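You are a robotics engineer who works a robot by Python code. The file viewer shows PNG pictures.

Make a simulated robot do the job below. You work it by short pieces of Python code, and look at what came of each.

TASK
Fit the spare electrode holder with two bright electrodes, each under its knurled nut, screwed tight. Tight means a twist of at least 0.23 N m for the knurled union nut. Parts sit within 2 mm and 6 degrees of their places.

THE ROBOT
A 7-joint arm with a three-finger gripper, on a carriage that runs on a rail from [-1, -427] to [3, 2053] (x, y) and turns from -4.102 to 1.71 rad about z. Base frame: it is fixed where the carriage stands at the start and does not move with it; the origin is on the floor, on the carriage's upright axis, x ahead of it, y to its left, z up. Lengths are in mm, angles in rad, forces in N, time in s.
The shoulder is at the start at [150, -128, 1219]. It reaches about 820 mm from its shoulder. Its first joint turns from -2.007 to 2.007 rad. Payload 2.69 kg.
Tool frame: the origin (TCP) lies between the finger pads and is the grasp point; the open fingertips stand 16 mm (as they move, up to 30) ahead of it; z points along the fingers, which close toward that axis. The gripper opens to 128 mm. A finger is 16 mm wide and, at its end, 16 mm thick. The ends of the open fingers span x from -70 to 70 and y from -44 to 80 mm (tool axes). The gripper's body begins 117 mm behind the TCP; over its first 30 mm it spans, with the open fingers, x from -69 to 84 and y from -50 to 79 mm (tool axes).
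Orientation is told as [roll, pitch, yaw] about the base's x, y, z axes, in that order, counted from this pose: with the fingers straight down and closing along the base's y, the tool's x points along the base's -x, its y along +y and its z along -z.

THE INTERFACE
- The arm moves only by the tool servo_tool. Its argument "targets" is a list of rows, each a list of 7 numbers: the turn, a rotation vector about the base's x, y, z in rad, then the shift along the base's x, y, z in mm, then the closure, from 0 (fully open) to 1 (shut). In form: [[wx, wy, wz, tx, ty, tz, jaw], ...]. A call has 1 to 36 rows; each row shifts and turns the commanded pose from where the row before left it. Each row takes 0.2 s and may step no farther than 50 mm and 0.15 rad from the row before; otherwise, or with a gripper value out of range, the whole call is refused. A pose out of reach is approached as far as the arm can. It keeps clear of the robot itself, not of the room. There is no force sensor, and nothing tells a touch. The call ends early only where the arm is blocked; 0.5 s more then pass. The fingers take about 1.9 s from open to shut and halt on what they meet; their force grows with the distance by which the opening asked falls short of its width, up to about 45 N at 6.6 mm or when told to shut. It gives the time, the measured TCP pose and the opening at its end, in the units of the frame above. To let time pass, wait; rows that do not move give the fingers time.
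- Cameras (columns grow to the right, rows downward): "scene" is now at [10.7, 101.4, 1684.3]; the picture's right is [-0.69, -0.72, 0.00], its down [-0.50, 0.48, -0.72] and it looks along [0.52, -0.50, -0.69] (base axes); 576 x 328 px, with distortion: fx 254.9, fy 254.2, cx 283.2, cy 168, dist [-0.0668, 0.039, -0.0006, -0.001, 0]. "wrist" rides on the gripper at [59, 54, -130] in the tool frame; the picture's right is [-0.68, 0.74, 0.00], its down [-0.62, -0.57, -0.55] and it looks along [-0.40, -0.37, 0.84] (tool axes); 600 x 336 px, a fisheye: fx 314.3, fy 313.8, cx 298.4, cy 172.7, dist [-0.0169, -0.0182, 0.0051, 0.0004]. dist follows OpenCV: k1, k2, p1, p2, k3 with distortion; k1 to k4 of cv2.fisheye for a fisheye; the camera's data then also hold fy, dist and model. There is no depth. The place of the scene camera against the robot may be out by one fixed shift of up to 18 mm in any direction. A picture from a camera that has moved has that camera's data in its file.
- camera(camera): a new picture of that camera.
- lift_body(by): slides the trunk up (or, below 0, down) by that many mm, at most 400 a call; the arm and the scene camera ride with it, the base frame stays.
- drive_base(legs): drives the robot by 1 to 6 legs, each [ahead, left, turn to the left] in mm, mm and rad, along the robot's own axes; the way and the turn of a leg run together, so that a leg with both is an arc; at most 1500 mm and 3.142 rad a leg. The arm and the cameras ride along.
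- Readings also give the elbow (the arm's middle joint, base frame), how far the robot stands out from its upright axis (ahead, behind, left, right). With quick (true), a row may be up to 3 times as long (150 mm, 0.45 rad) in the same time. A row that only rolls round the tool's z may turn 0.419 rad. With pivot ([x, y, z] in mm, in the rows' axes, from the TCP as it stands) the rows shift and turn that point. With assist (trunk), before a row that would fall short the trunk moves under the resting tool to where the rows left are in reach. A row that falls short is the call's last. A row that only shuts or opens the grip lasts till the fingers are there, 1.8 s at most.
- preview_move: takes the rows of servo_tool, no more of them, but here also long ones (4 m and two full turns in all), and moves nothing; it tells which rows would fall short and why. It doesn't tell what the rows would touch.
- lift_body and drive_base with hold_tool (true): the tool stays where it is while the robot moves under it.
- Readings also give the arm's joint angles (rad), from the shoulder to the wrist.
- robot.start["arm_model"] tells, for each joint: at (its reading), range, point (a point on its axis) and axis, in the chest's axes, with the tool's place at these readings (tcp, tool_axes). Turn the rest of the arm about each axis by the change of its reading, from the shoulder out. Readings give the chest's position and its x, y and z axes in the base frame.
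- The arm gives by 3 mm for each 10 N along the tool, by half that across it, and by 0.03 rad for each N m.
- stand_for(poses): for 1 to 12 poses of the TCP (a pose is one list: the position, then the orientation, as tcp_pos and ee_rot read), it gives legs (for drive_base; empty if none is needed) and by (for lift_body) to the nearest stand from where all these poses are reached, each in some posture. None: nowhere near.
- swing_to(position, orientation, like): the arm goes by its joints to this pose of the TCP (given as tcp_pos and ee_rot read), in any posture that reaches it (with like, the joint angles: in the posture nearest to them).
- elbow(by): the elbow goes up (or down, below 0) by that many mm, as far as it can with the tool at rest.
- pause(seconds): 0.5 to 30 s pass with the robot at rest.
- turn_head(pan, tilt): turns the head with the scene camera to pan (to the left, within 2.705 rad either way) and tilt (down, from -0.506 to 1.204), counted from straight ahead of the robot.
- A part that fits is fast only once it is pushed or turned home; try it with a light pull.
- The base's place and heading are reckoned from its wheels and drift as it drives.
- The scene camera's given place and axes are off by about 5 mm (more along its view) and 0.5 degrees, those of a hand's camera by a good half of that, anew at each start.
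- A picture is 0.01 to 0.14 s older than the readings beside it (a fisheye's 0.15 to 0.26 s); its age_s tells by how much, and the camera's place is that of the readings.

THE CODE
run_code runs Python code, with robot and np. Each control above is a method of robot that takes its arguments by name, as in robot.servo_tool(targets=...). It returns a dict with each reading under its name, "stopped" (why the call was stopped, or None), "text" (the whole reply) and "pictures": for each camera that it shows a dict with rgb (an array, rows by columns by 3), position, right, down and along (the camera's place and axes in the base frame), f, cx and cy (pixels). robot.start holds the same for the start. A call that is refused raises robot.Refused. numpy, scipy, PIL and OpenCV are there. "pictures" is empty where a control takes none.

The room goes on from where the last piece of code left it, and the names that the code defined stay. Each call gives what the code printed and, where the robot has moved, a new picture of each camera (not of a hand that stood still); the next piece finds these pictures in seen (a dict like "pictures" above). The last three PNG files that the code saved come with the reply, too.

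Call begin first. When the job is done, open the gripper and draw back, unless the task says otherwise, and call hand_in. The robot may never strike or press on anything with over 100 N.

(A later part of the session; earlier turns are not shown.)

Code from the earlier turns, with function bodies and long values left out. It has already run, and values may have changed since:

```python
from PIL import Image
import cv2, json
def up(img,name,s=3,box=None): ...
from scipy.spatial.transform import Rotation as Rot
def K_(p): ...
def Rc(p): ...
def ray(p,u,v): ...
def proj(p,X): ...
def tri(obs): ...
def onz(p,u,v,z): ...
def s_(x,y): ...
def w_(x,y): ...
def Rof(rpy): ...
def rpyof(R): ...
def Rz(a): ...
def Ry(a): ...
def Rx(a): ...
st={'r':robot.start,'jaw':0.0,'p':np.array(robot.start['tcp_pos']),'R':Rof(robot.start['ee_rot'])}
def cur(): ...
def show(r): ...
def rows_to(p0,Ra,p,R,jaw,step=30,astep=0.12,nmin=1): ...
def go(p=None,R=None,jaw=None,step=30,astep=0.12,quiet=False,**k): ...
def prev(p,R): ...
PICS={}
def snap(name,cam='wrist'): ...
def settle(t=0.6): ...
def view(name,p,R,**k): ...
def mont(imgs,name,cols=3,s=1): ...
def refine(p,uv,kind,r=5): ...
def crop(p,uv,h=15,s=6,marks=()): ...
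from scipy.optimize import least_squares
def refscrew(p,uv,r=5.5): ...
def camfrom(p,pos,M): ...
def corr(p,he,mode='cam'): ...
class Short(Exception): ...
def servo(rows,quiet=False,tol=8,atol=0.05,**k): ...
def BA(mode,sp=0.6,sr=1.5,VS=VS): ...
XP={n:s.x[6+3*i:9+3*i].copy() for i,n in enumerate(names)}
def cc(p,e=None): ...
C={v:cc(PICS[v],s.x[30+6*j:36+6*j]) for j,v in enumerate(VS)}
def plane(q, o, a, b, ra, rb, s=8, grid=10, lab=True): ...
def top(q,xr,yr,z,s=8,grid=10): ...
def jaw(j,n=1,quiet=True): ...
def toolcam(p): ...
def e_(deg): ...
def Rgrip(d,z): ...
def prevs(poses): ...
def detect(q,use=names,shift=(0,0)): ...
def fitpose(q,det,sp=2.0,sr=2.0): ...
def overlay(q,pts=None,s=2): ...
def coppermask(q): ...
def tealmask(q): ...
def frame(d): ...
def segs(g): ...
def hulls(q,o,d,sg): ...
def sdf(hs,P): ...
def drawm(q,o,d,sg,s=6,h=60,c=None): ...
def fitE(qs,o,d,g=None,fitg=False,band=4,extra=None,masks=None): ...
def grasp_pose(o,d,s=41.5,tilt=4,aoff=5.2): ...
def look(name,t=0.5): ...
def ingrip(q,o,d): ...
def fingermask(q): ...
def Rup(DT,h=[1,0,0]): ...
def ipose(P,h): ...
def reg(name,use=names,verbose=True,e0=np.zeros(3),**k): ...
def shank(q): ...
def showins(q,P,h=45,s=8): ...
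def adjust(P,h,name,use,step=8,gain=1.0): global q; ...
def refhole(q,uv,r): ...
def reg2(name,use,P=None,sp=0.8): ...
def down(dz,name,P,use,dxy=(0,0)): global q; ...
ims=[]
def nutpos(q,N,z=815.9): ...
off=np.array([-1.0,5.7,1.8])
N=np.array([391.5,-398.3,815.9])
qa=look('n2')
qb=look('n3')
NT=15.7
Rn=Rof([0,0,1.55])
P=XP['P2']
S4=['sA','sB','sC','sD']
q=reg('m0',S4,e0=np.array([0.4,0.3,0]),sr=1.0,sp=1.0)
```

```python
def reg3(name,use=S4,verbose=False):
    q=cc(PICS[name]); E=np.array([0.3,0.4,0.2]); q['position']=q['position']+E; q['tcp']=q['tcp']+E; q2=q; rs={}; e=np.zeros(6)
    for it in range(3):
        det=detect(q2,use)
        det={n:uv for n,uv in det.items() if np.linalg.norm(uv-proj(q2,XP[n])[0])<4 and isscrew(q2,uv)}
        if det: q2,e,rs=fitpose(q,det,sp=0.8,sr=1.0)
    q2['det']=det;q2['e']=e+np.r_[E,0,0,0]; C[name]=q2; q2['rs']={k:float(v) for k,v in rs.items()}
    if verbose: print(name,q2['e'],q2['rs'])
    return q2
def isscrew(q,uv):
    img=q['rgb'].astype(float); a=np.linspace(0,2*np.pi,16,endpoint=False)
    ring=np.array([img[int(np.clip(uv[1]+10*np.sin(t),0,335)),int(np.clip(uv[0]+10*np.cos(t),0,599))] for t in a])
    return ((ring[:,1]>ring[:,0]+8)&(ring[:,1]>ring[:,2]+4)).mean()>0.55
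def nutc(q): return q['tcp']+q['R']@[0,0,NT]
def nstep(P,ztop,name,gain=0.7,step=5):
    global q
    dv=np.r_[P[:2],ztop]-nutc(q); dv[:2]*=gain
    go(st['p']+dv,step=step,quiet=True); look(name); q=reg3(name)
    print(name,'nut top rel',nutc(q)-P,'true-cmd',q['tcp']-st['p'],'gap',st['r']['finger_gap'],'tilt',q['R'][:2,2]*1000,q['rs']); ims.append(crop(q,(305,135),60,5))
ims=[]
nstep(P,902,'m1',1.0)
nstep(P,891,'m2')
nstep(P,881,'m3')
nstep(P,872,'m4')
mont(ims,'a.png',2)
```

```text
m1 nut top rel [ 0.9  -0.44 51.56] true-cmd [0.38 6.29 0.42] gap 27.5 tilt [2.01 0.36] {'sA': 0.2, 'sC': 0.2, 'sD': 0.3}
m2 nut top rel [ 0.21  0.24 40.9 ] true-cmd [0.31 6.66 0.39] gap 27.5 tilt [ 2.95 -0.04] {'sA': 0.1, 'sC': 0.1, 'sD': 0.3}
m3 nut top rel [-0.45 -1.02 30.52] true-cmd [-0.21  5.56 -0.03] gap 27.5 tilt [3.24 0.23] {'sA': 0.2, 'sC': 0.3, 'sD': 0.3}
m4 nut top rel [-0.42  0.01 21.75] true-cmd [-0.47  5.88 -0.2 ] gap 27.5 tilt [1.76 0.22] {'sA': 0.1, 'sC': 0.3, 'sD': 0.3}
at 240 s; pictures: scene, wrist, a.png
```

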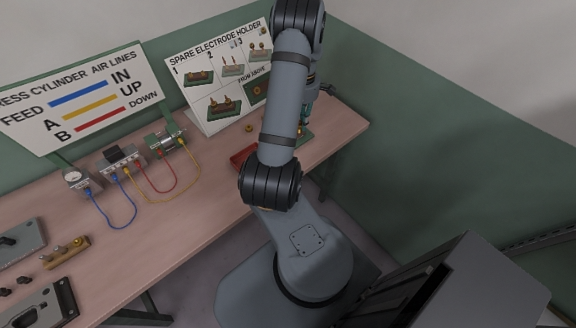

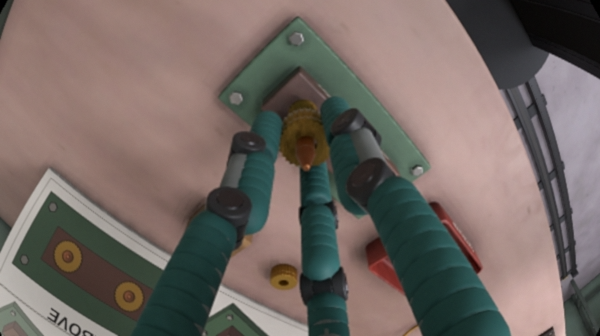

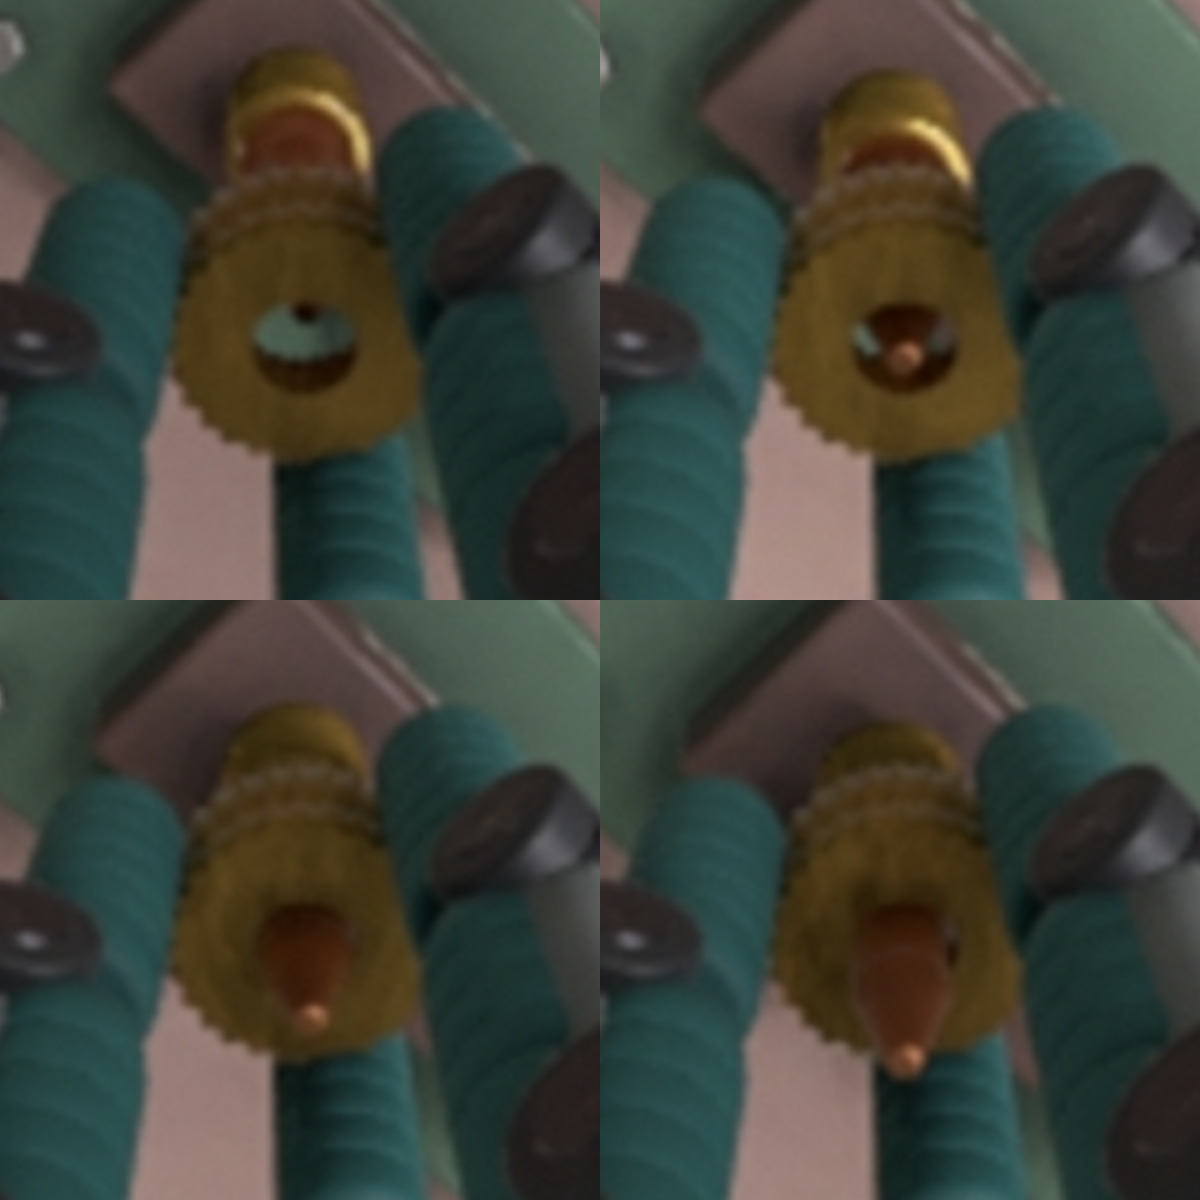

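```python
ims=[]
def dstep(dz,name,P,dxy=(0,0)):
    global q
    go(st['p']+[dxy[0],dxy[1],-dz],step=3,quiet=True); look(name); q=reg3(name)
    print(name,'nut top rel',nutc(q)-P,'true-cmd',q['tcp']-st['p'],'gap',st['r']['finger_gap'],'tilt',q['R'][:2,2]*1000,q['rs']); ims.append(crop(q,(305,135),60,5))
    return (q['tcp']-st['p'])[2]
for i,dz in enumerate([3,2,2,2,2,2,2]):
    if dstep(dz,'m5',P)>1.6: break
mont(ims,'a.png',3)
```

```text
m5 nut top rel [ 0.47  0.55 19.24] true-cmd [0.42 6.44 0.28] gap 27.5 tilt [ 1.5  -0.86] {'sA': 0.2, 'sC': 0.5, 'sD': 0.7}
m5 nut top rel [ 0.43  0.34 16.92] true-cmd [ 0.39  6.23 -0.03] gap 27.5 tilt [ 1.11 -0.41] {'sA': 0.2, 'sC': 0.3, 'sD': 0.3}
m5 nut top rel [ 0.45 -0.38 14.81] true-cmd [ 0.39  5.52 -0.14] gap 27.5 tilt [ 2.38 -1.77] {'sA': 0.1, 'sC': 0.3, 'sD': 0.3}
m5 nut top rel [ 0.55 -0.9  14.08] true-cmd [0.47 5.02 1.12] gap 27.5 tilt [ 2.97 -3.39] {'sA': 0.2, 'sC': 0.6, 'sD': 0.9}
m5 nut top rel [ 0.37 -0.92 13.96] true-cmd [0.29 5.01 3.  ] gap 27.5 tilt [ 3.26 -3.54] {'sA': 0.2, 'sC': 0.4, 'sD': 0.7}
at 245 s; pictures: scene, wrist, a.png
```

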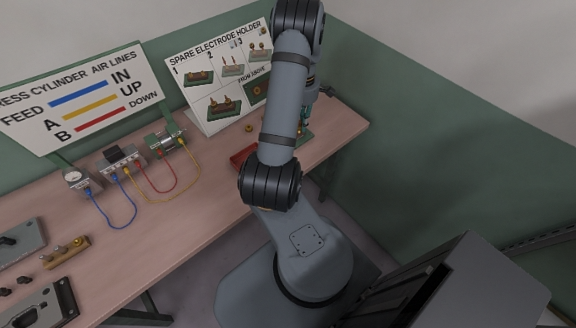

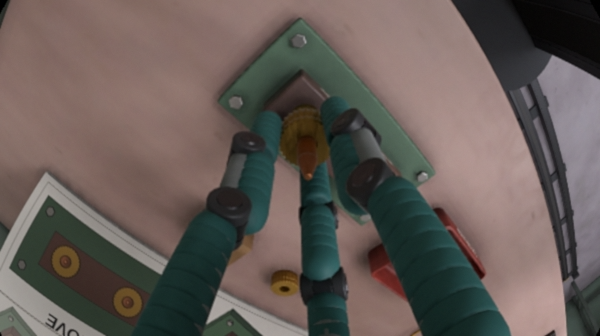

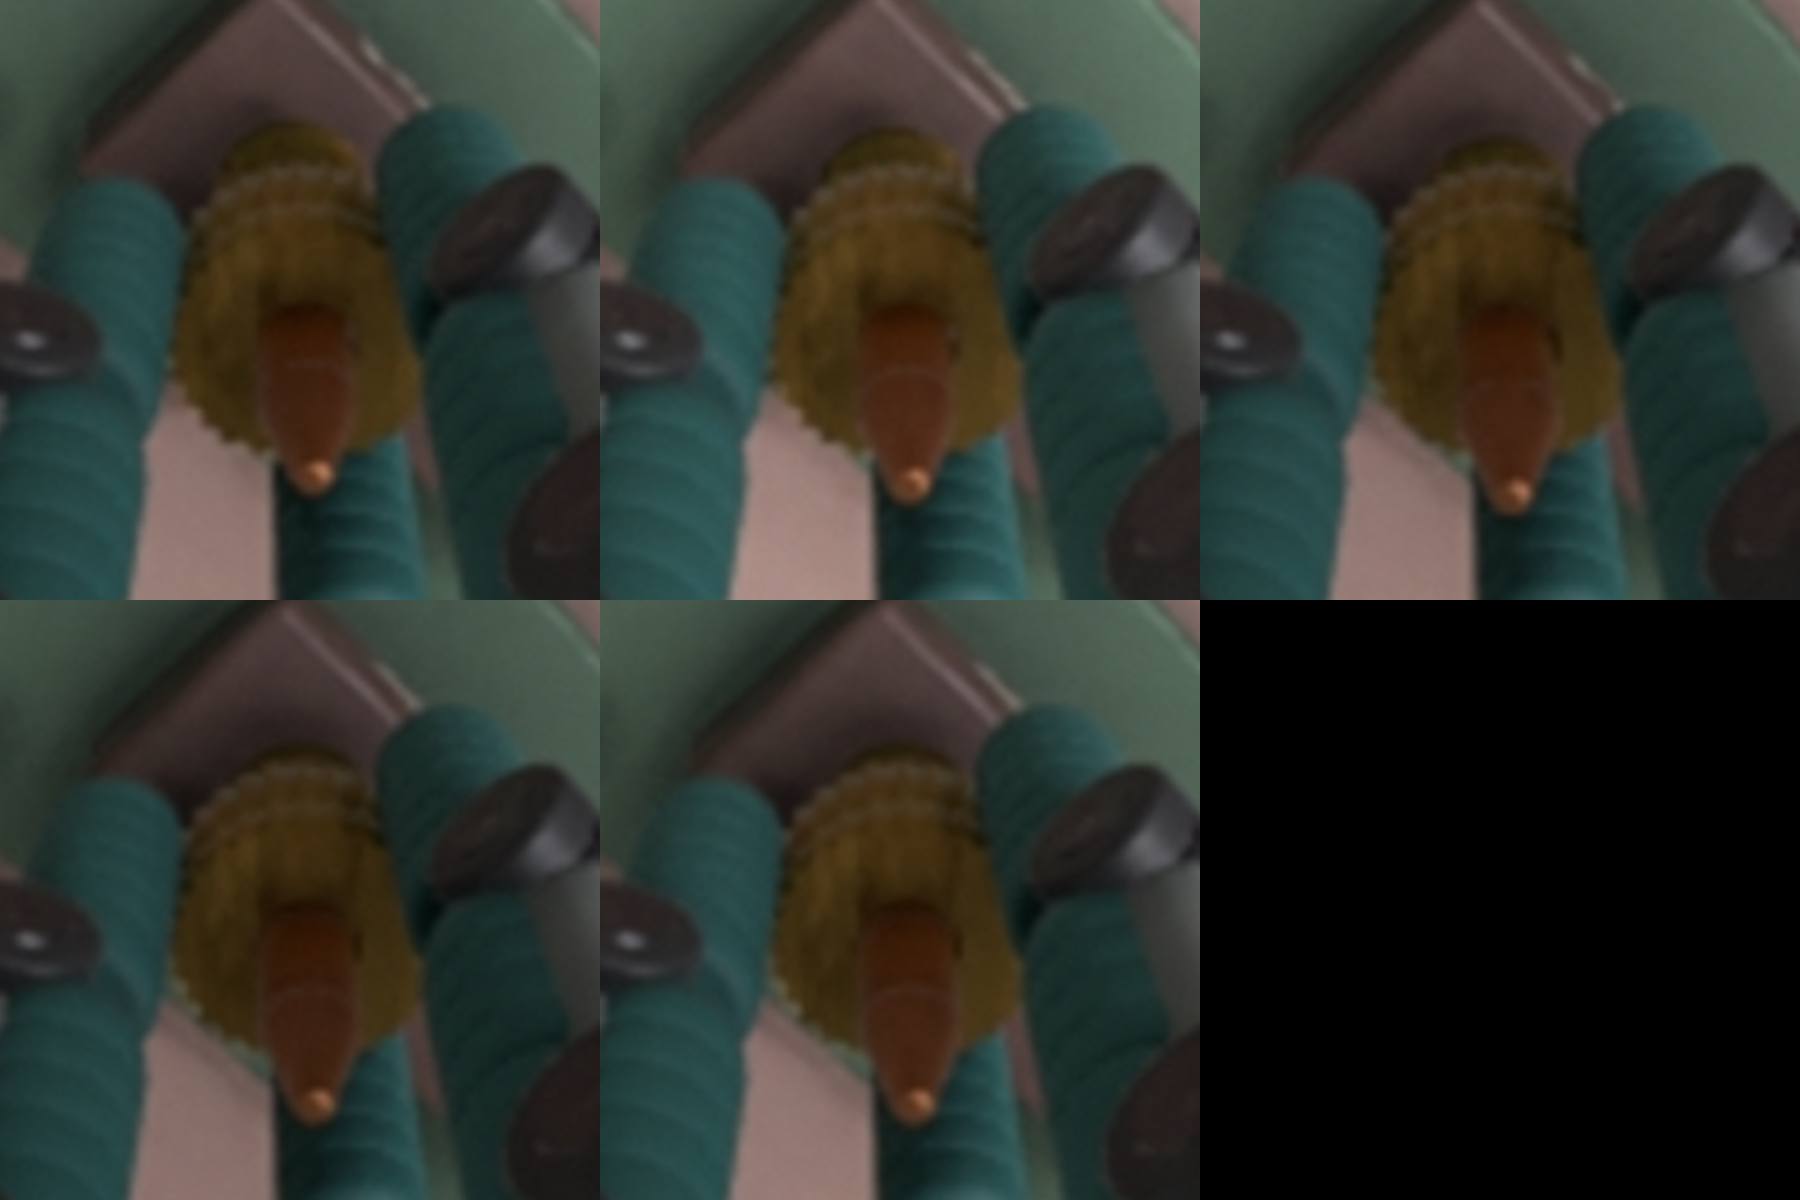

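```python
def yawcmd(): return rpyof(st['R'])[2]
def nutring(q,r=13.6,z=None,n=720):
    a=np.linspace(0,2*np.pi,n,endpoint=False); z=NT if z is None else z
    uv=proj(toolcam(q),np.stack([r*np.cos(a),r*np.sin(a),z+0*a],1)).astype(np.float32)
    return cv2.remap(q['rgb'],uv[None,:,0],uv[None,:,1],cv2.INTER_CUBIC)[0]
LOG=[]
def turn(a,dz,P,astep=0.15,name='s',pic=True):
    global q
    n=int(np.ceil(abs(a)/astep)); servo([[0,0,-a/n,0,0,-dz/n,st['jaw']]]*n,quiet=True,tol=10,atol=0.12)
    look(name); q=reg3(name); w=Rot.from_matrix(q['R']@st['R'].T).as_rotvec()*1000; rr=st['r']
    print('yaw %.2f q7 %.2f'%(yawcmd(),rr['joint angles'][6]),'top',nutc(q)-P,'t-c',q['tcp']-st['p'],'rot',w,'gap',rr['finger_gap'],len(q['det']))
    if pic: ims.append(crop(q,(305,135),45,5))
    LOG.append(q); return q
ims=[crop(q,(305,135),45,5)]
go(st['p']+[0,0,1.2],quiet=True)
for i in range(7): turn(0.75,0.15,P)
mont(ims,'a.png',4)
```

```text
yaw 0.80 q7 -1.95 top [-0.4  -0.73 14.58] t-c [-0.46  5.23  2.58] rot [-6.02 -2.12  6.12] gap 27.5 2
yaw 0.05 q7 -1.23 top [-0.45 -0.23 14.34] t-c [-0.39  5.72  2.49] rot [-4.73  5.39  2.95] gap 27.5 2
yaw -0.70 q7 -0.50 top [-1.33  0.21 13.96] t-c [-1.28  6.12  2.26] rot [-1.93  5.01 -0.48] gap 27.5 0
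yaw -1.45 q7 0.22 top [ 0.2   1.01 13.43] t-c [0.25 6.8  1.87] rot [ 4.82  4.94 -2.14] gap 27.5 1
yaw -2.20 q7 0.94 top [ 0.85  0.51 13.5 ] t-c [0.86 6.26 2.1 ] rot [8.08 2.59 3.02] gap 27.5 2
yaw -2.95 q7 1.67 top [ 0.83  0.   12.93] t-c [0.76 5.79 1.67] rot [ 5.76 -3.46  4.36] gap 27.5 3
yaw 2.58 q7 2.40 top [ 1.13 -0.7  14.01] t-c [1.   5.14 2.91] rot [ 2.07 -6.35 -1.1 ] gap 27.5 2
at 258 s; pictures: scene, wrist, a.png
```

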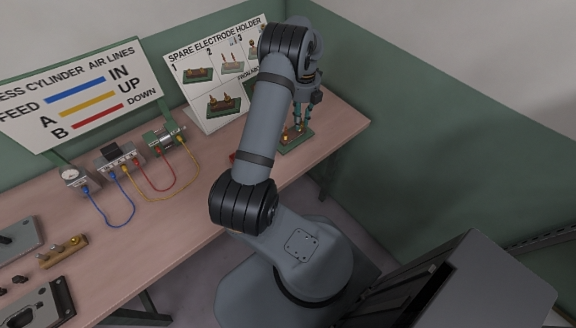

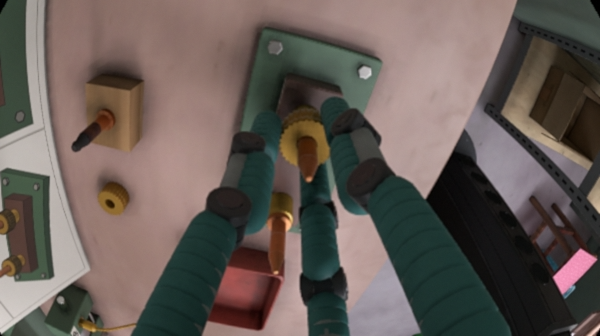

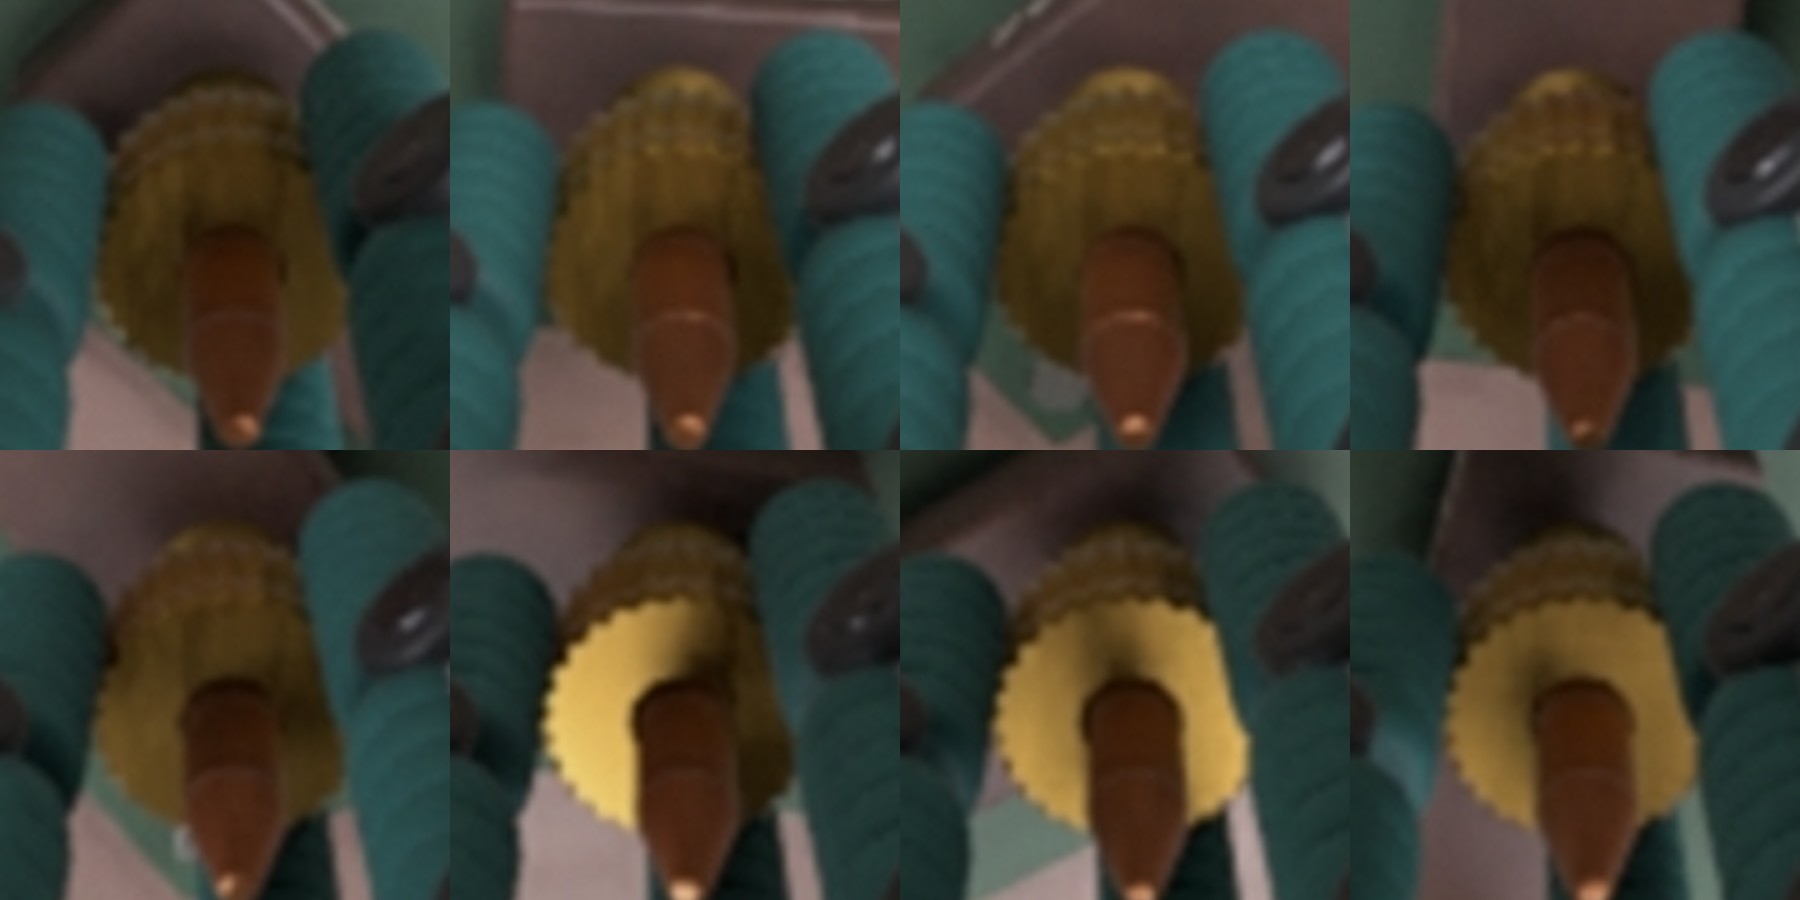

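```python
ims=[]
dstep(-2.2,'pl',P); dstep(-2.5,'pl',P); dstep(2.5,'pl',P)
mont(ims,'a.png',3)
```

```text
pl nut top rel [ 1.36 -0.79 14.07] true-cmd [1.25 5.05 0.76] gap 27.5 tilt [5.51 2.27] {'sC': 0.4, 'sD': 0.5}
pl nut top rel [ 1.28 -0.69 13.98] true-cmd [ 1.16  5.14 -1.83] gap 27.5 tilt [5.89 2.68] {'sC': 0.5, 'sD': 0.5}
pl nut top rel [ 1.06 -0.69 13.59] true-cmd [0.97 5.12 0.28] gap 27.5 tilt [4.32 4.44] {'sC': 0.4, 'sD': 0.4}
at 261 s; pictures: scene, wrist, a.png
```

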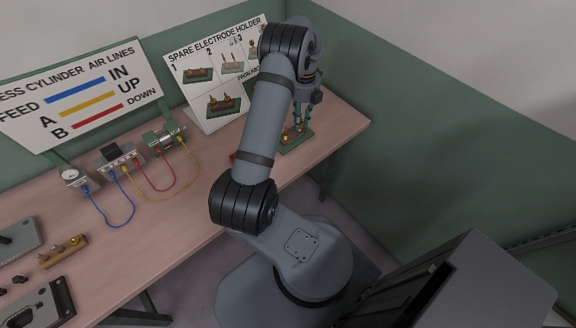

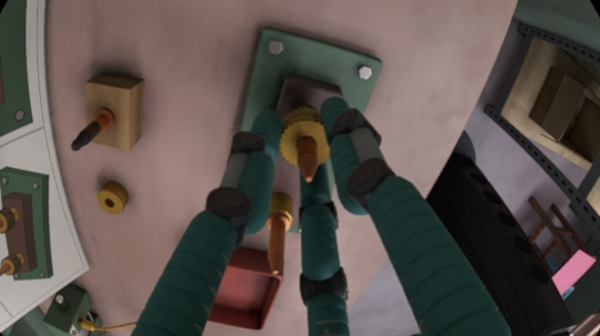

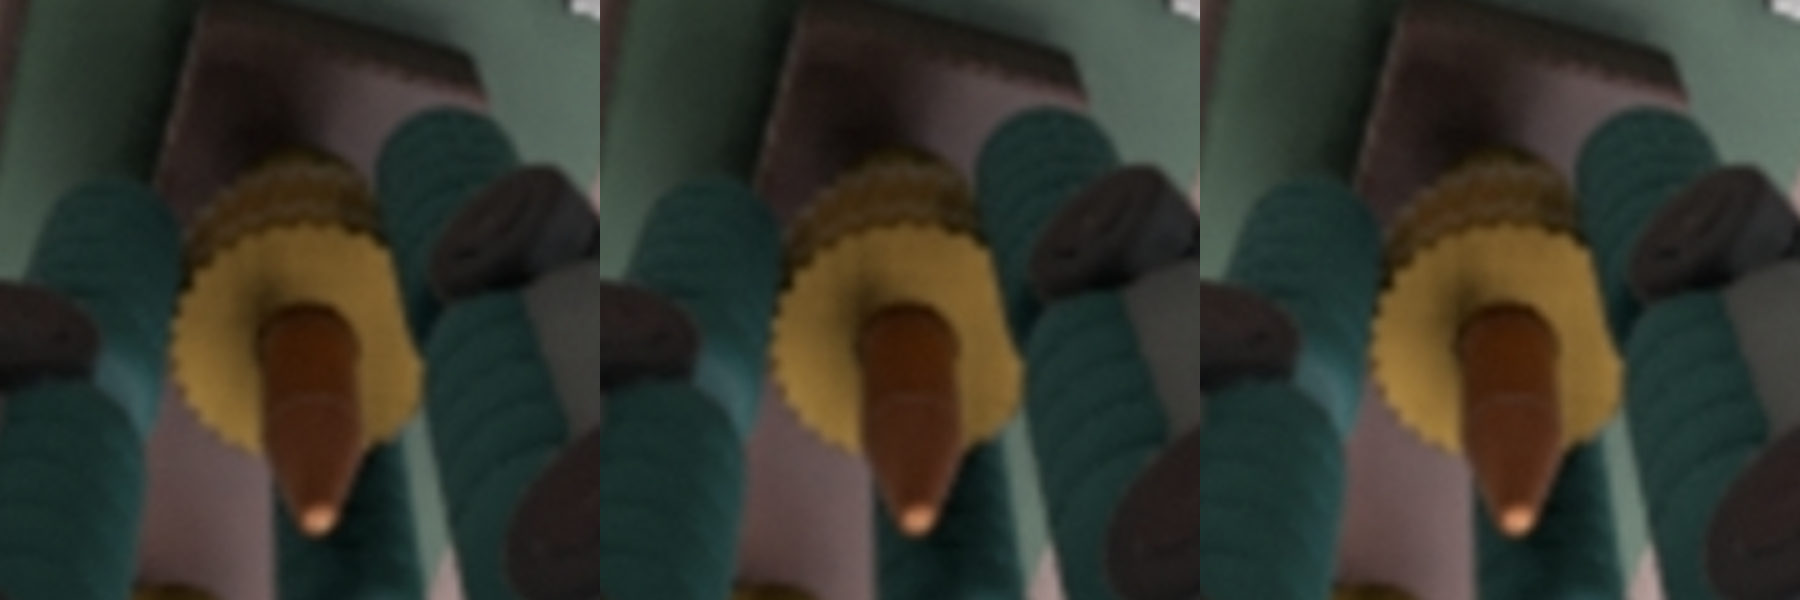

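```python
def polar(q,z=NT,c=(0,0),rr=(10,18),s=10,n=1440):
    a=np.linspace(0,2*np.pi,n,endpoint=False); r=np.arange(rr[1],rr[0],-1/s); A,R_=np.meshgrid(a,r)
    uv=proj(toolcam(q),np.stack([c[0]+R_*np.cos(A),c[1]+R_*np.sin(A),z+0*A],-1).reshape(-1,3)).reshape(*A.shape,2).astype(np.float32)
    return cv2.remap(q['rgb'],uv[...,0],uv[...,1],cv2.INTER_CUBIC)
def rewind(P,a=5.25):
    global q
    jaw(0.68); n=int(np.ceil(a/0.15)); servo([[0,0,a/n,0,0,0,0.68]]*n,quiet=True)
    look('o'); q=reg3('o'); print('open: tool',nutc(q)-P,'t-c',q['tcp']-st['p'],'q',st['r']['joint angles'],q['rs']); return q
qo=rewind(P)
Image.fromarray(np.hstack([crop(qo,(305,135),60,6),plane(toolcam(qo),[0,0,NT],[1,0,0],[0,1,0],(-20,20),(-20,20),18,5)])).save('a.png')
```

```text
open: tool [ 0.28  0.1  15.6 ] t-c [0.26 6.02 2.3 ] q [0.264, 0.611, 0.702, 1.73, -0.218, 0.824, -2.639] {'sC': 0.3, 'sD': 0.3}
at 270 s; pictures: scene, wrist, a.png
```

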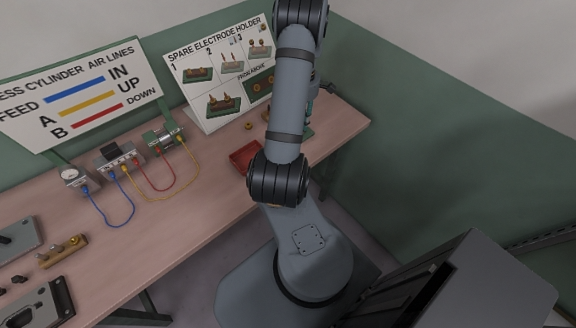

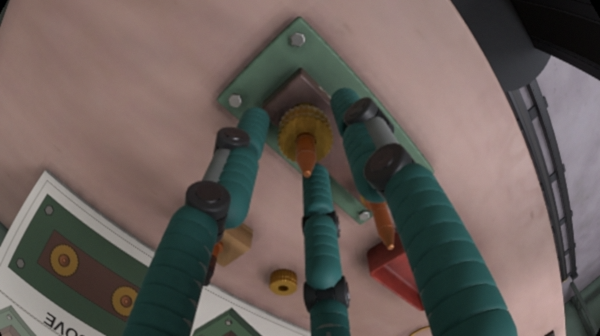

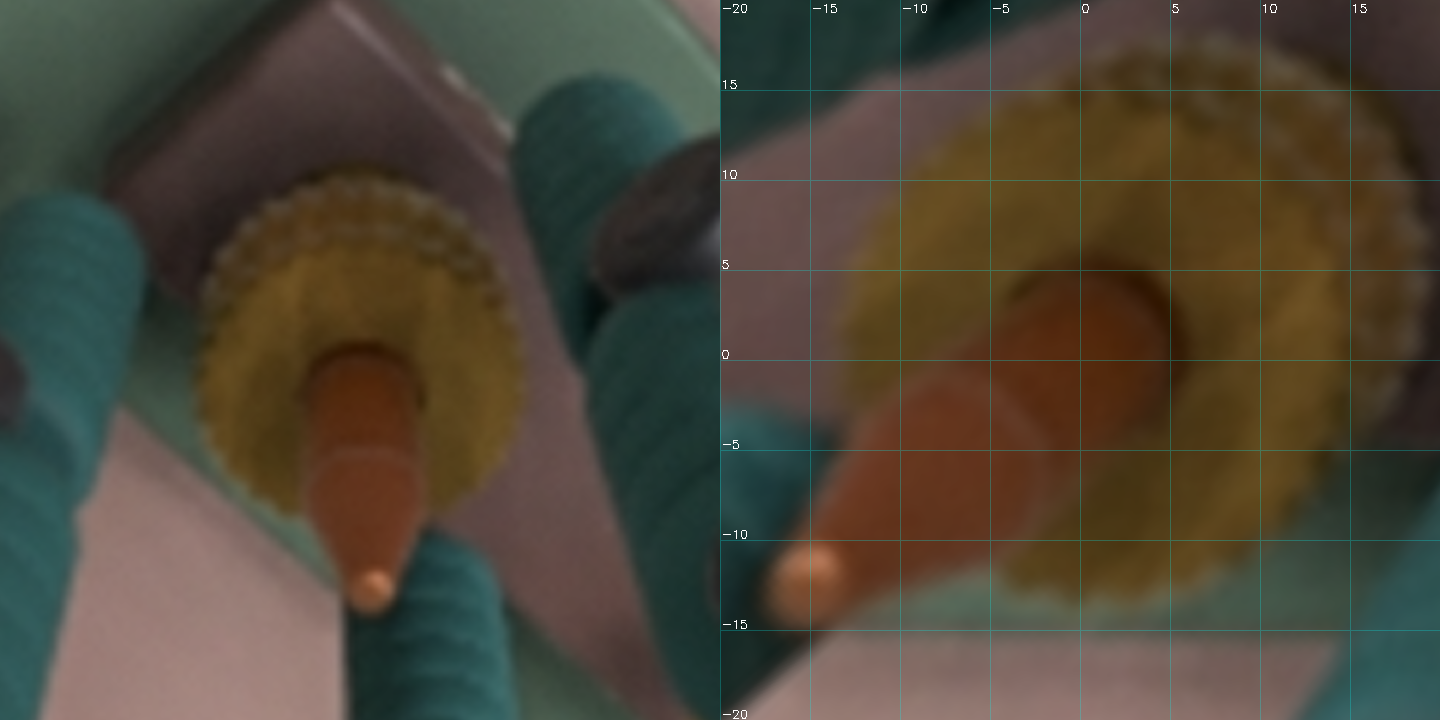

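```python
def regrip(P,h,j=0.81):
    global q
    dv=np.r_[P[:2],P[2]+h]-nutc(q); dv[:2]*=0.6
    go(st['p']+dv,step=3,quiet=True); jaw(j); look('gr'); q=reg3('gr'); print('grip: tool',nutc(q)-P,'t-c',q['tcp']-st['p'],'gap',st['r']['finger_gap'])
    ims.append(crop(q,(305,145),45,5))
def turn(a,dz,P,astep=0.15,name='s',pic=True):
    global q
    n=int(np.ceil(abs(a)/astep)); servo([[0,0,-a/n,0,0,-dz/n,st['jaw']]]*n,quiet=True,tol=12,atol=0.12)
    look(name); q=reg3(name); w=Rot.from_matrix(q['R']@st['R'].T).as_rotvec()*1000; rr=st['r']
    print('yaw %.2f q7 %.2f'%(yawcmd(),rr['joint angles'][6]),'top',nutc(q)-P,'t-c',q['tcp']-st['p'],'rot',w,'gap',rr['finger_gap'],len(q['det']))
    if pic: ims.append(crop(q,(305,145),45,5))
    LOG.append(q); q['lag']=w[2]; return q
ims=[]
regrip(P,13.2)
for i in range(7):
    turn(0.75,0.22,P)
    if q['lag']>14: break
mont(ims,'a.png',4)
```

```text
grip: tool [-0.33 -0.18 10.87] t-c [-0.14  5.76 -0.03] gap 27.4
yaw 0.80 q7 -1.92 top [-0.52  0.39 11.77] t-c [-0.37  6.37  1.09] rot [-2.89  0.36 -1.32] gap 27.4 2
yaw 0.05 q7 -1.20 top [-0.05  0.74 11.71] t-c [0.12 6.68 1.25] rot [-0.25  1.99 -2.11] gap 27.4 2
yaw -0.70 q7 -0.49 top [ 0.45  1.07 11.46] t-c [0.65 6.98 1.22] rot [ 1.07  3.25 -0.5 ] gap 27.4 0
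yaw -1.45 q7 0.23 top [ 1.43  0.21 11.64] t-c [1.6  6.04 1.62] rot [ 6.75  1.74 -1.75] gap 27.4 1
yaw -2.20 q7 0.95 top [ 0.94 -0.64 11.41] t-c [1.1  5.16 1.6 ] rot [ 8.18  1.22 -2.73] gap 27.4 2
yaw -2.95 q7 1.68 top [ 0.09 -0.86 10.7 ] t-c [0.21 4.94 1.11] rot [ 8.23 -1.43  2.81] gap 27.4 3
yaw 2.58 q7 2.40 top [ 0.03 -1.26 11.94] t-c [0.18 4.58 2.58] rot [ 6.4   0.59 -2.91] gap 27.4 2
at 285 s; pictures: scene, wrist, a.png
```

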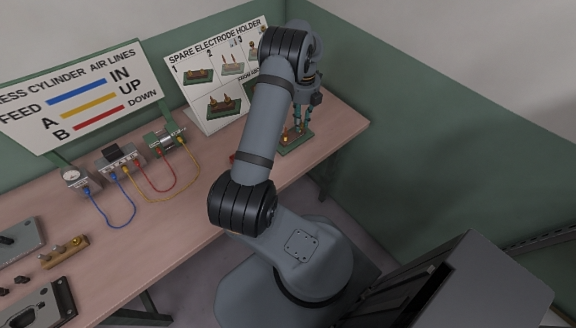

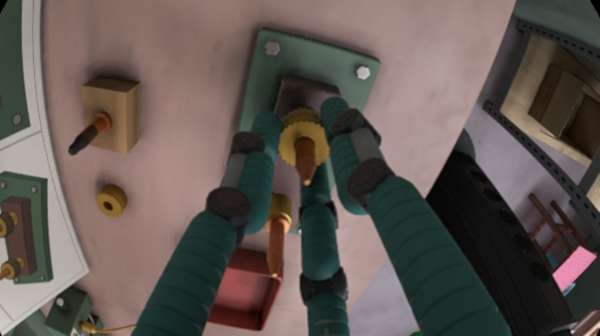

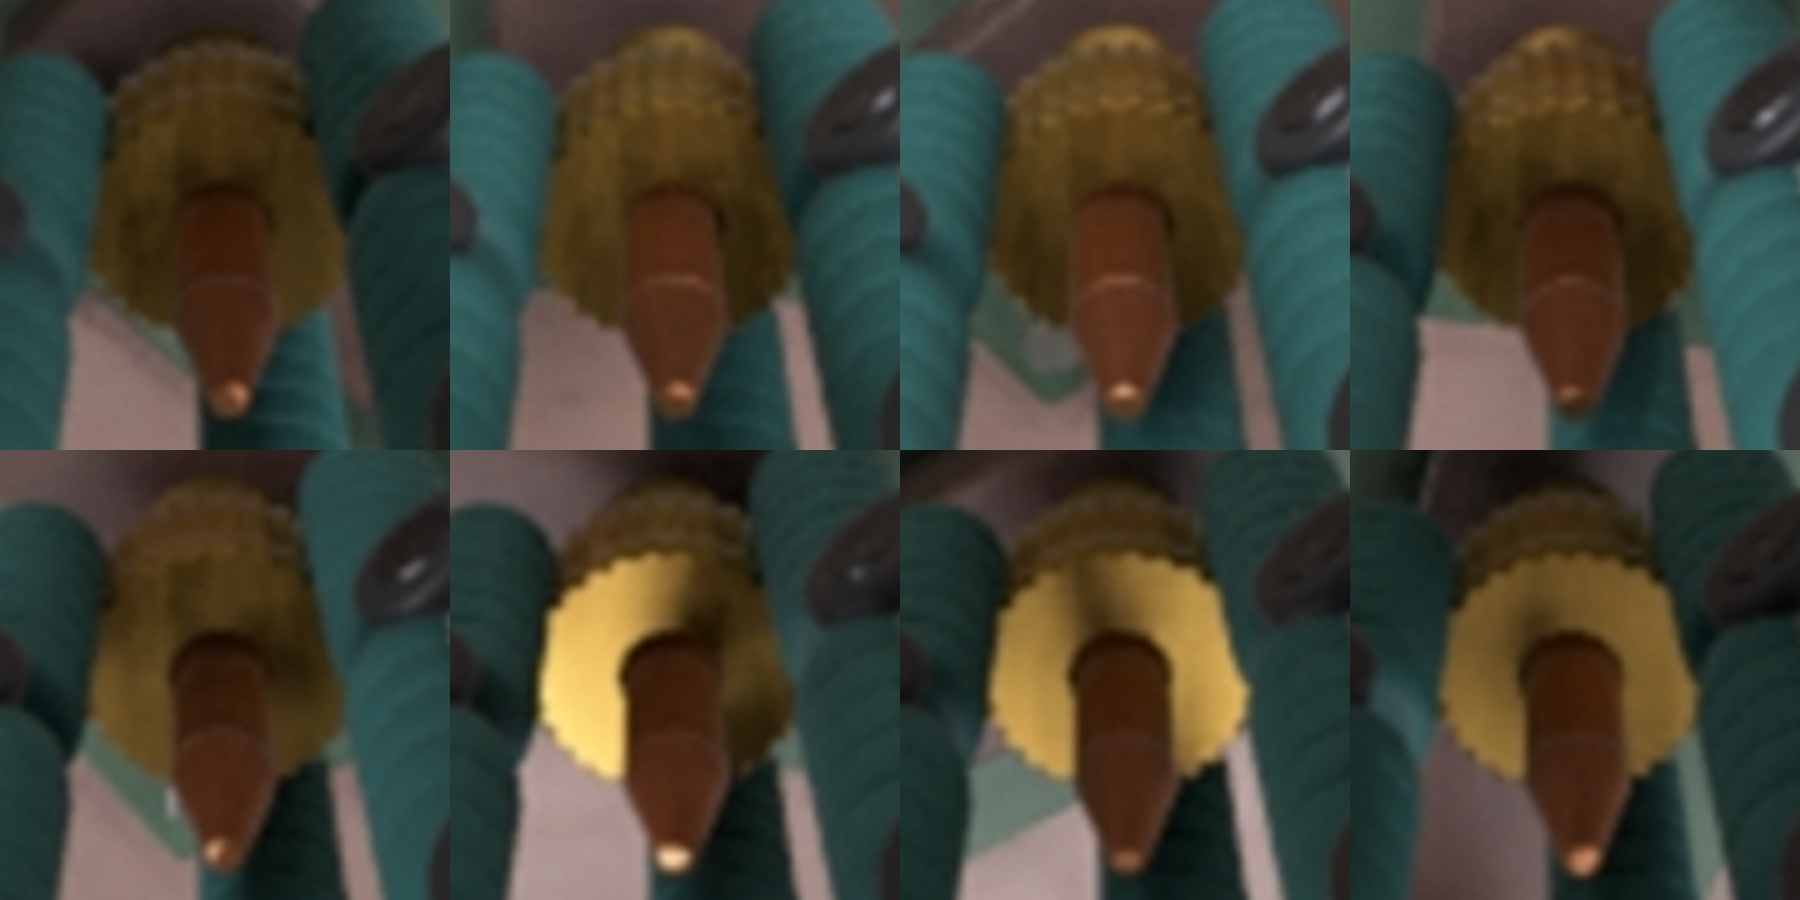

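```python
def brassmask(q):
    im=q['rgb'].astype(float); R,G,B=im[...,0],im[...,1],im[...,2]
    return np.clip(((G-B)/(G+B+10)-0.08)/(0.42-0.08),0,1)
def fitnut(q,P,h0):
    # nut outline + electrode tip in the same picture; returns nut top relative to post top, taking the tip as 44.6 above it
    bm=brassmask(q); im=q['rgb'].astype(float)
    cop=(im[...,0]>1.5*im[...,1])&(im[...,0]>45)
    bad=cv2.dilate(cop.astype(np.uint8),np.ones((5,5)))>0
    Z=[0,0,1.]
    def H(x): return hulls(q,P+[x[0],x[1],0]+np.array([0,0,x[2]-16]),Z,[((0,x[3]),(16,x[3]))])
    x=np.array([0,0,h0,14.5]); yy,xx=np.mgrid[90:200,260:350]; PP=np.stack([xx.ravel(),yy.ravel()],1)
    post=hulls(q,P-[0,0,23],Z,[((0,10.5),(23,10.5))])
    for it in range(2):
        k=(np.abs(sdf(H(x),PP))<4)&~bad[PP[:,1],PP[:,0]]&~((sdf(post,PP)<0.5)&(PP[:,1]<125)); Pk=PP[k]; m=bm[Pk[:,1],Pk[:,0]]
        f=lambda x:np.r_[1/(1+np.exp(np.clip(sdf(H(x),Pk)/0.6,-30,30)))-m,x[0]*8,x[1]*8*1.0]
        g=lambda x:np.r_[1/(1+np.exp(np.clip(sdf(H(x),Pk)/0.6,-30,30)))-m,(x[:2]@vd)*30]
        vd=(P-q['position'])[:2]; vd=vd/np.linalg.norm(vd)
        x=least_squares(g,x,jac=lambda x:np.stack([(g(x+e)-g(x-e))/0.1 for e in np.eye(4)*0.05],1),loss='soft_l1',f_scale=0.3).x
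    # tip: lowest copper edge along the picture's column through the tip
    t=proj(q,P+[0,0,44.3])[0]; f=(im[...,0]-im[...,1]); col=cv2.remap(f.astype(np.float32),*np.meshgrid(np.arange(t[0]-2,t[0]+2.1,.5,dtype=np.float32),np.arange(t[1]-6,t[1]+9,.05,dtype=np.float32)),cv2.INTER_LINEAR).max(1)
    thr=(np.median(col[:60])+col[-30:].mean())/2; e=t[1]-6+0.05*np.where(col>thr)[0].max()
    return x,e-t[1]
OPEN=[qo]
print(fitnut(qo,P,13))
qo=rewind(P); OPEN.append(qo); print(fitnut(qo,P,12))
ims=[]
regrip(P,12.2)
for i in range(7):
    turn(0.75,0.18,P)
    if q['lag']>14: break
mont(ims,'a.png',4)
```

```text
(array([ 0.22, -0.19, 14.79, 13.54]), np.float64(5.099999999999994))
open: tool [ 0.24 -0.42 11.53] t-c [0.28 5.5  2.17] q [0.248, 0.637, 0.73, 1.728, -0.199, 0.792, -2.648] {'sC': 0.5, 'sD': 0.4}
(array([ 0.3 , -0.26, 13.45, 13.55]), np.float64(5.050000000000011))
STOPPED/SHORT 8.163764350728568 0.006783654564465642 clock: 296.3
tcp_pos: [462.3, -539.2, 878.1]
ee_rot: [-0.006, -0.001, 1.547]
finger_gap: 27.7
joint angles: [0.25, 0.637, 0.728, 1.728, -0.197, 0.796, -2.649]
elbow: [349.9, -409.5, 1317.7]
joints allow a turn about the tool's z of: [5.934, -0.349]
trunk travel left (down, up): [-743.0, 247.0]
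robot x, y, heading: [-2.1, -201.3, -0.0]
stands out: [518.0, 219.0, 2462.0, 438.0]
chest position: [0.8, -199.7, 1124.7]
chest axes: [[1.0, -0.001, -0.0002], [0.001, 1.0, -0.0002], [0.0002, 0.0002, 1.0]]
head pan, tilt: [-0.7, 0.998]
Traceback (most recent call last):
  File "code49", line 28, in <module>
    regrip(P,12.2)
    ~~~~~~^^^^^^^^
  File "code48", line 5, in regrip
    go(st['p']+dv,step=3,quiet=True); jaw(j); look('gr'); q=reg3('gr'); print('grip: tool',nutc(q)-P,'t-c',q['tcp']-st['p'],'gap',st['r']['finger_gap'])
                                      ~~~^^^
  File "code11", line 4, in jaw
    return servo([[0,0,0,0,0,0,float(j)]]*n,quiet)
  File "code9", line 13, in servo
    print('STOPPED/SHORT',e,a,r['text']); st['p'],st['R']=cur(); raise Short()
                                                                 ^^^^^^^^^^^^^
Short
at 296 s; pictures: scene, wrist
```

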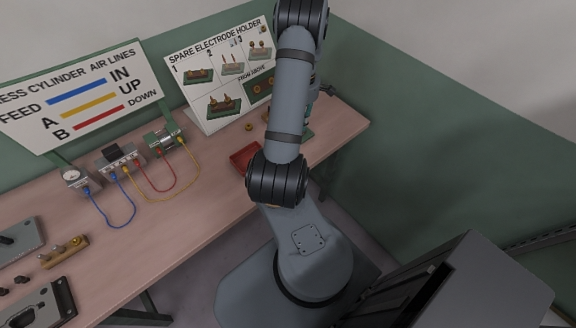

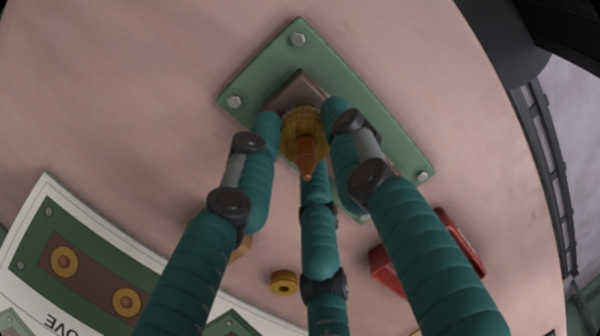

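```python
st['R']=Rof([0,0,1.55]); st['p']=np.array([461.8,-540.8,877.0]); st['jaw']=0.81
ims=[]
look('gr'); q=reg3('gr'); ims.append(crop(q,(305,145),45,5)); print(nutc(q)-P)
for i in range(7):
    turn(0.75,0.18,P)
    if q['lag']>14: break
mont(ims,'a.png',4)
```

```text
[ 0.72  0.41 11.65]
yaw 0.80 q7 -1.94 top [ 0.67 -0.07 12.66] t-c [ 0.46 -0.55  1.61] rot [-1.3  -5.13 -3.82] gap 27.7 2
yaw 0.05 q7 -1.22 top [ 0.72 -0.26 12.34] t-c [ 0.54 -0.67  1.47] rot [-6.26 -3.52  0.87] gap 27.7 2
yaw -0.70 q7 -0.49 top [ 0.63 -0.52 12.74] t-c [ 0.53 -0.95  2.05] rot [-4.57  1.54 -2.1 ] gap 27.7 0
yaw -1.45 q7 0.22 top [ 0.25 -0.48 12.55] t-c [ 0.17 -0.95  2.03] rot [-2.34  2.8   1.31] gap 27.7 1
yaw -2.20 q7 0.95 top [-0.21 -0.32 11.73] t-c [-0.26 -0.87  1.4 ] rot [3.48 4.26 2.  ] gap 27.7 2
yaw -2.95 q7 1.67 top [-0.28 -0.06 11.7 ] t-c [-0.36 -0.66  1.55] rot [6.71 2.83 2.93] gap 27.7 3
yaw 2.58 q7 2.41 top [ 0.4  -0.06 12.69] t-c [ 0.3  -0.63  2.72] rot [4.33 1.21 4.48] gap 27.7 2
at 310 s; pictures: scene, wrist, a.png
```

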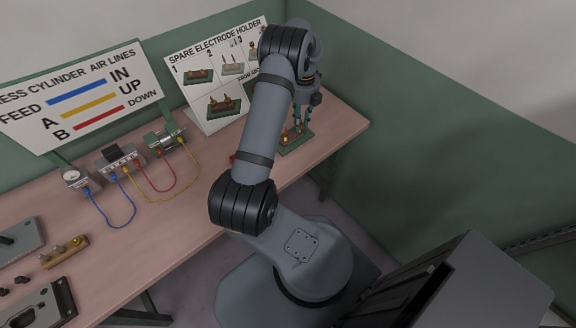

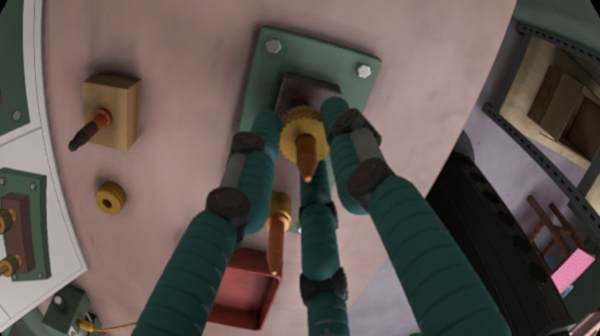

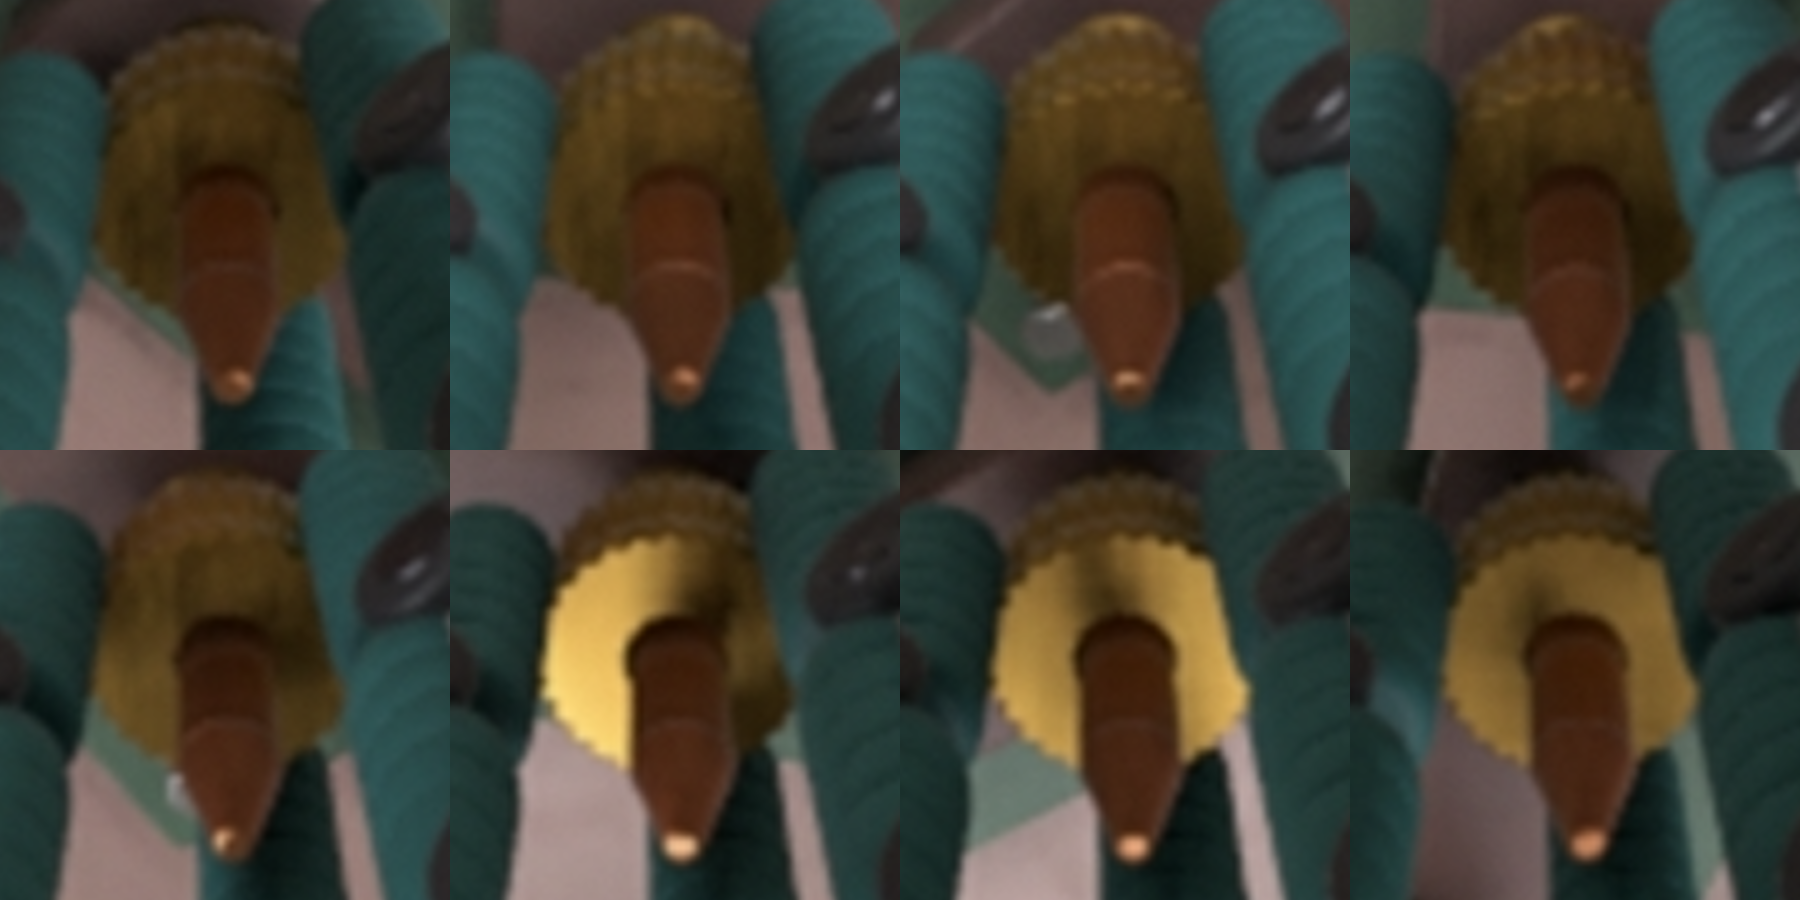

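```python
def stroke(P,j=0.81,n=7):
    global ims,qo
    qo=rewind(P); OPEN.append(qo); x,e=fitnut(qo,P,HL[-1]-1.2); HL.append(x[2]); print('NUT',x,e)
    ims=[]
    regrip(P,x[2]-1.6,j)
    for i in range(n):
        turn(0.75,0.18,P)
        if q['lag']>12: break
    mont(ims,'a.png',4)
HL=[14.79,13.45]
stroke(P)
```

```text
open: tool [-0.19 -0.06 13.06] t-c [-0.36 -0.58  3.09] q [0.234, 0.654, 0.731, 1.723, -0.204, 0.796, -2.651] {'sC': 0.5, 'sD': 0.6}
NUT [ 0.39 -0.34 12.07 13.58] 5.050000000000011
grip: tool [ 0.4  -0.91 10.3 ] t-c [ 0.07 -1.38  2.92] gap 27.7
yaw 0.80 q7 -1.94 top [-0.25 -0.99 10.83] t-c [-0.5  -1.45  3.63] rot [-4.84 -1.22  2.93] gap 27.7 2
yaw 0.05 q7 -1.21 top [-0.68 -0.29 10.66] t-c [-0.88 -0.75  3.64] rot [-5.17  2.38  2.07] gap 27.7 2
yaw -0.70 q7 -0.49 top [-0.06 -0.48 10.52] t-c [-0.21 -1.01  3.68] rot [-0.26  5.22 -0.18] gap 27.7 0
yaw -1.45 q7 0.23 top [ 0.23  0.94 10.27] t-c [0.06 0.36 3.61] rot [2.98 3.95 3.28] gap 27.7 1
yaw -2.20 q7 0.95 top [0.67 0.66 9.94] t-c [0.44 0.03 3.46] rot [ 6.09  0.05 -4.89] gap 27.7 2
yaw -2.95 q7 1.68 top [0.94 0.25 9.55] t-c [ 0.68 -0.37  3.26] rot [ 5.81 -1.78 -1.62] gap 27.7 3
yaw 2.58 q7 2.40 top [ 1.56 -0.84 10.71] t-c [ 1.23 -1.44  4.59] rot [ 4.27 -6.22  1.5 ] gap 27.7 2
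at 334 s; pictures: scene, wrist, a.png
```

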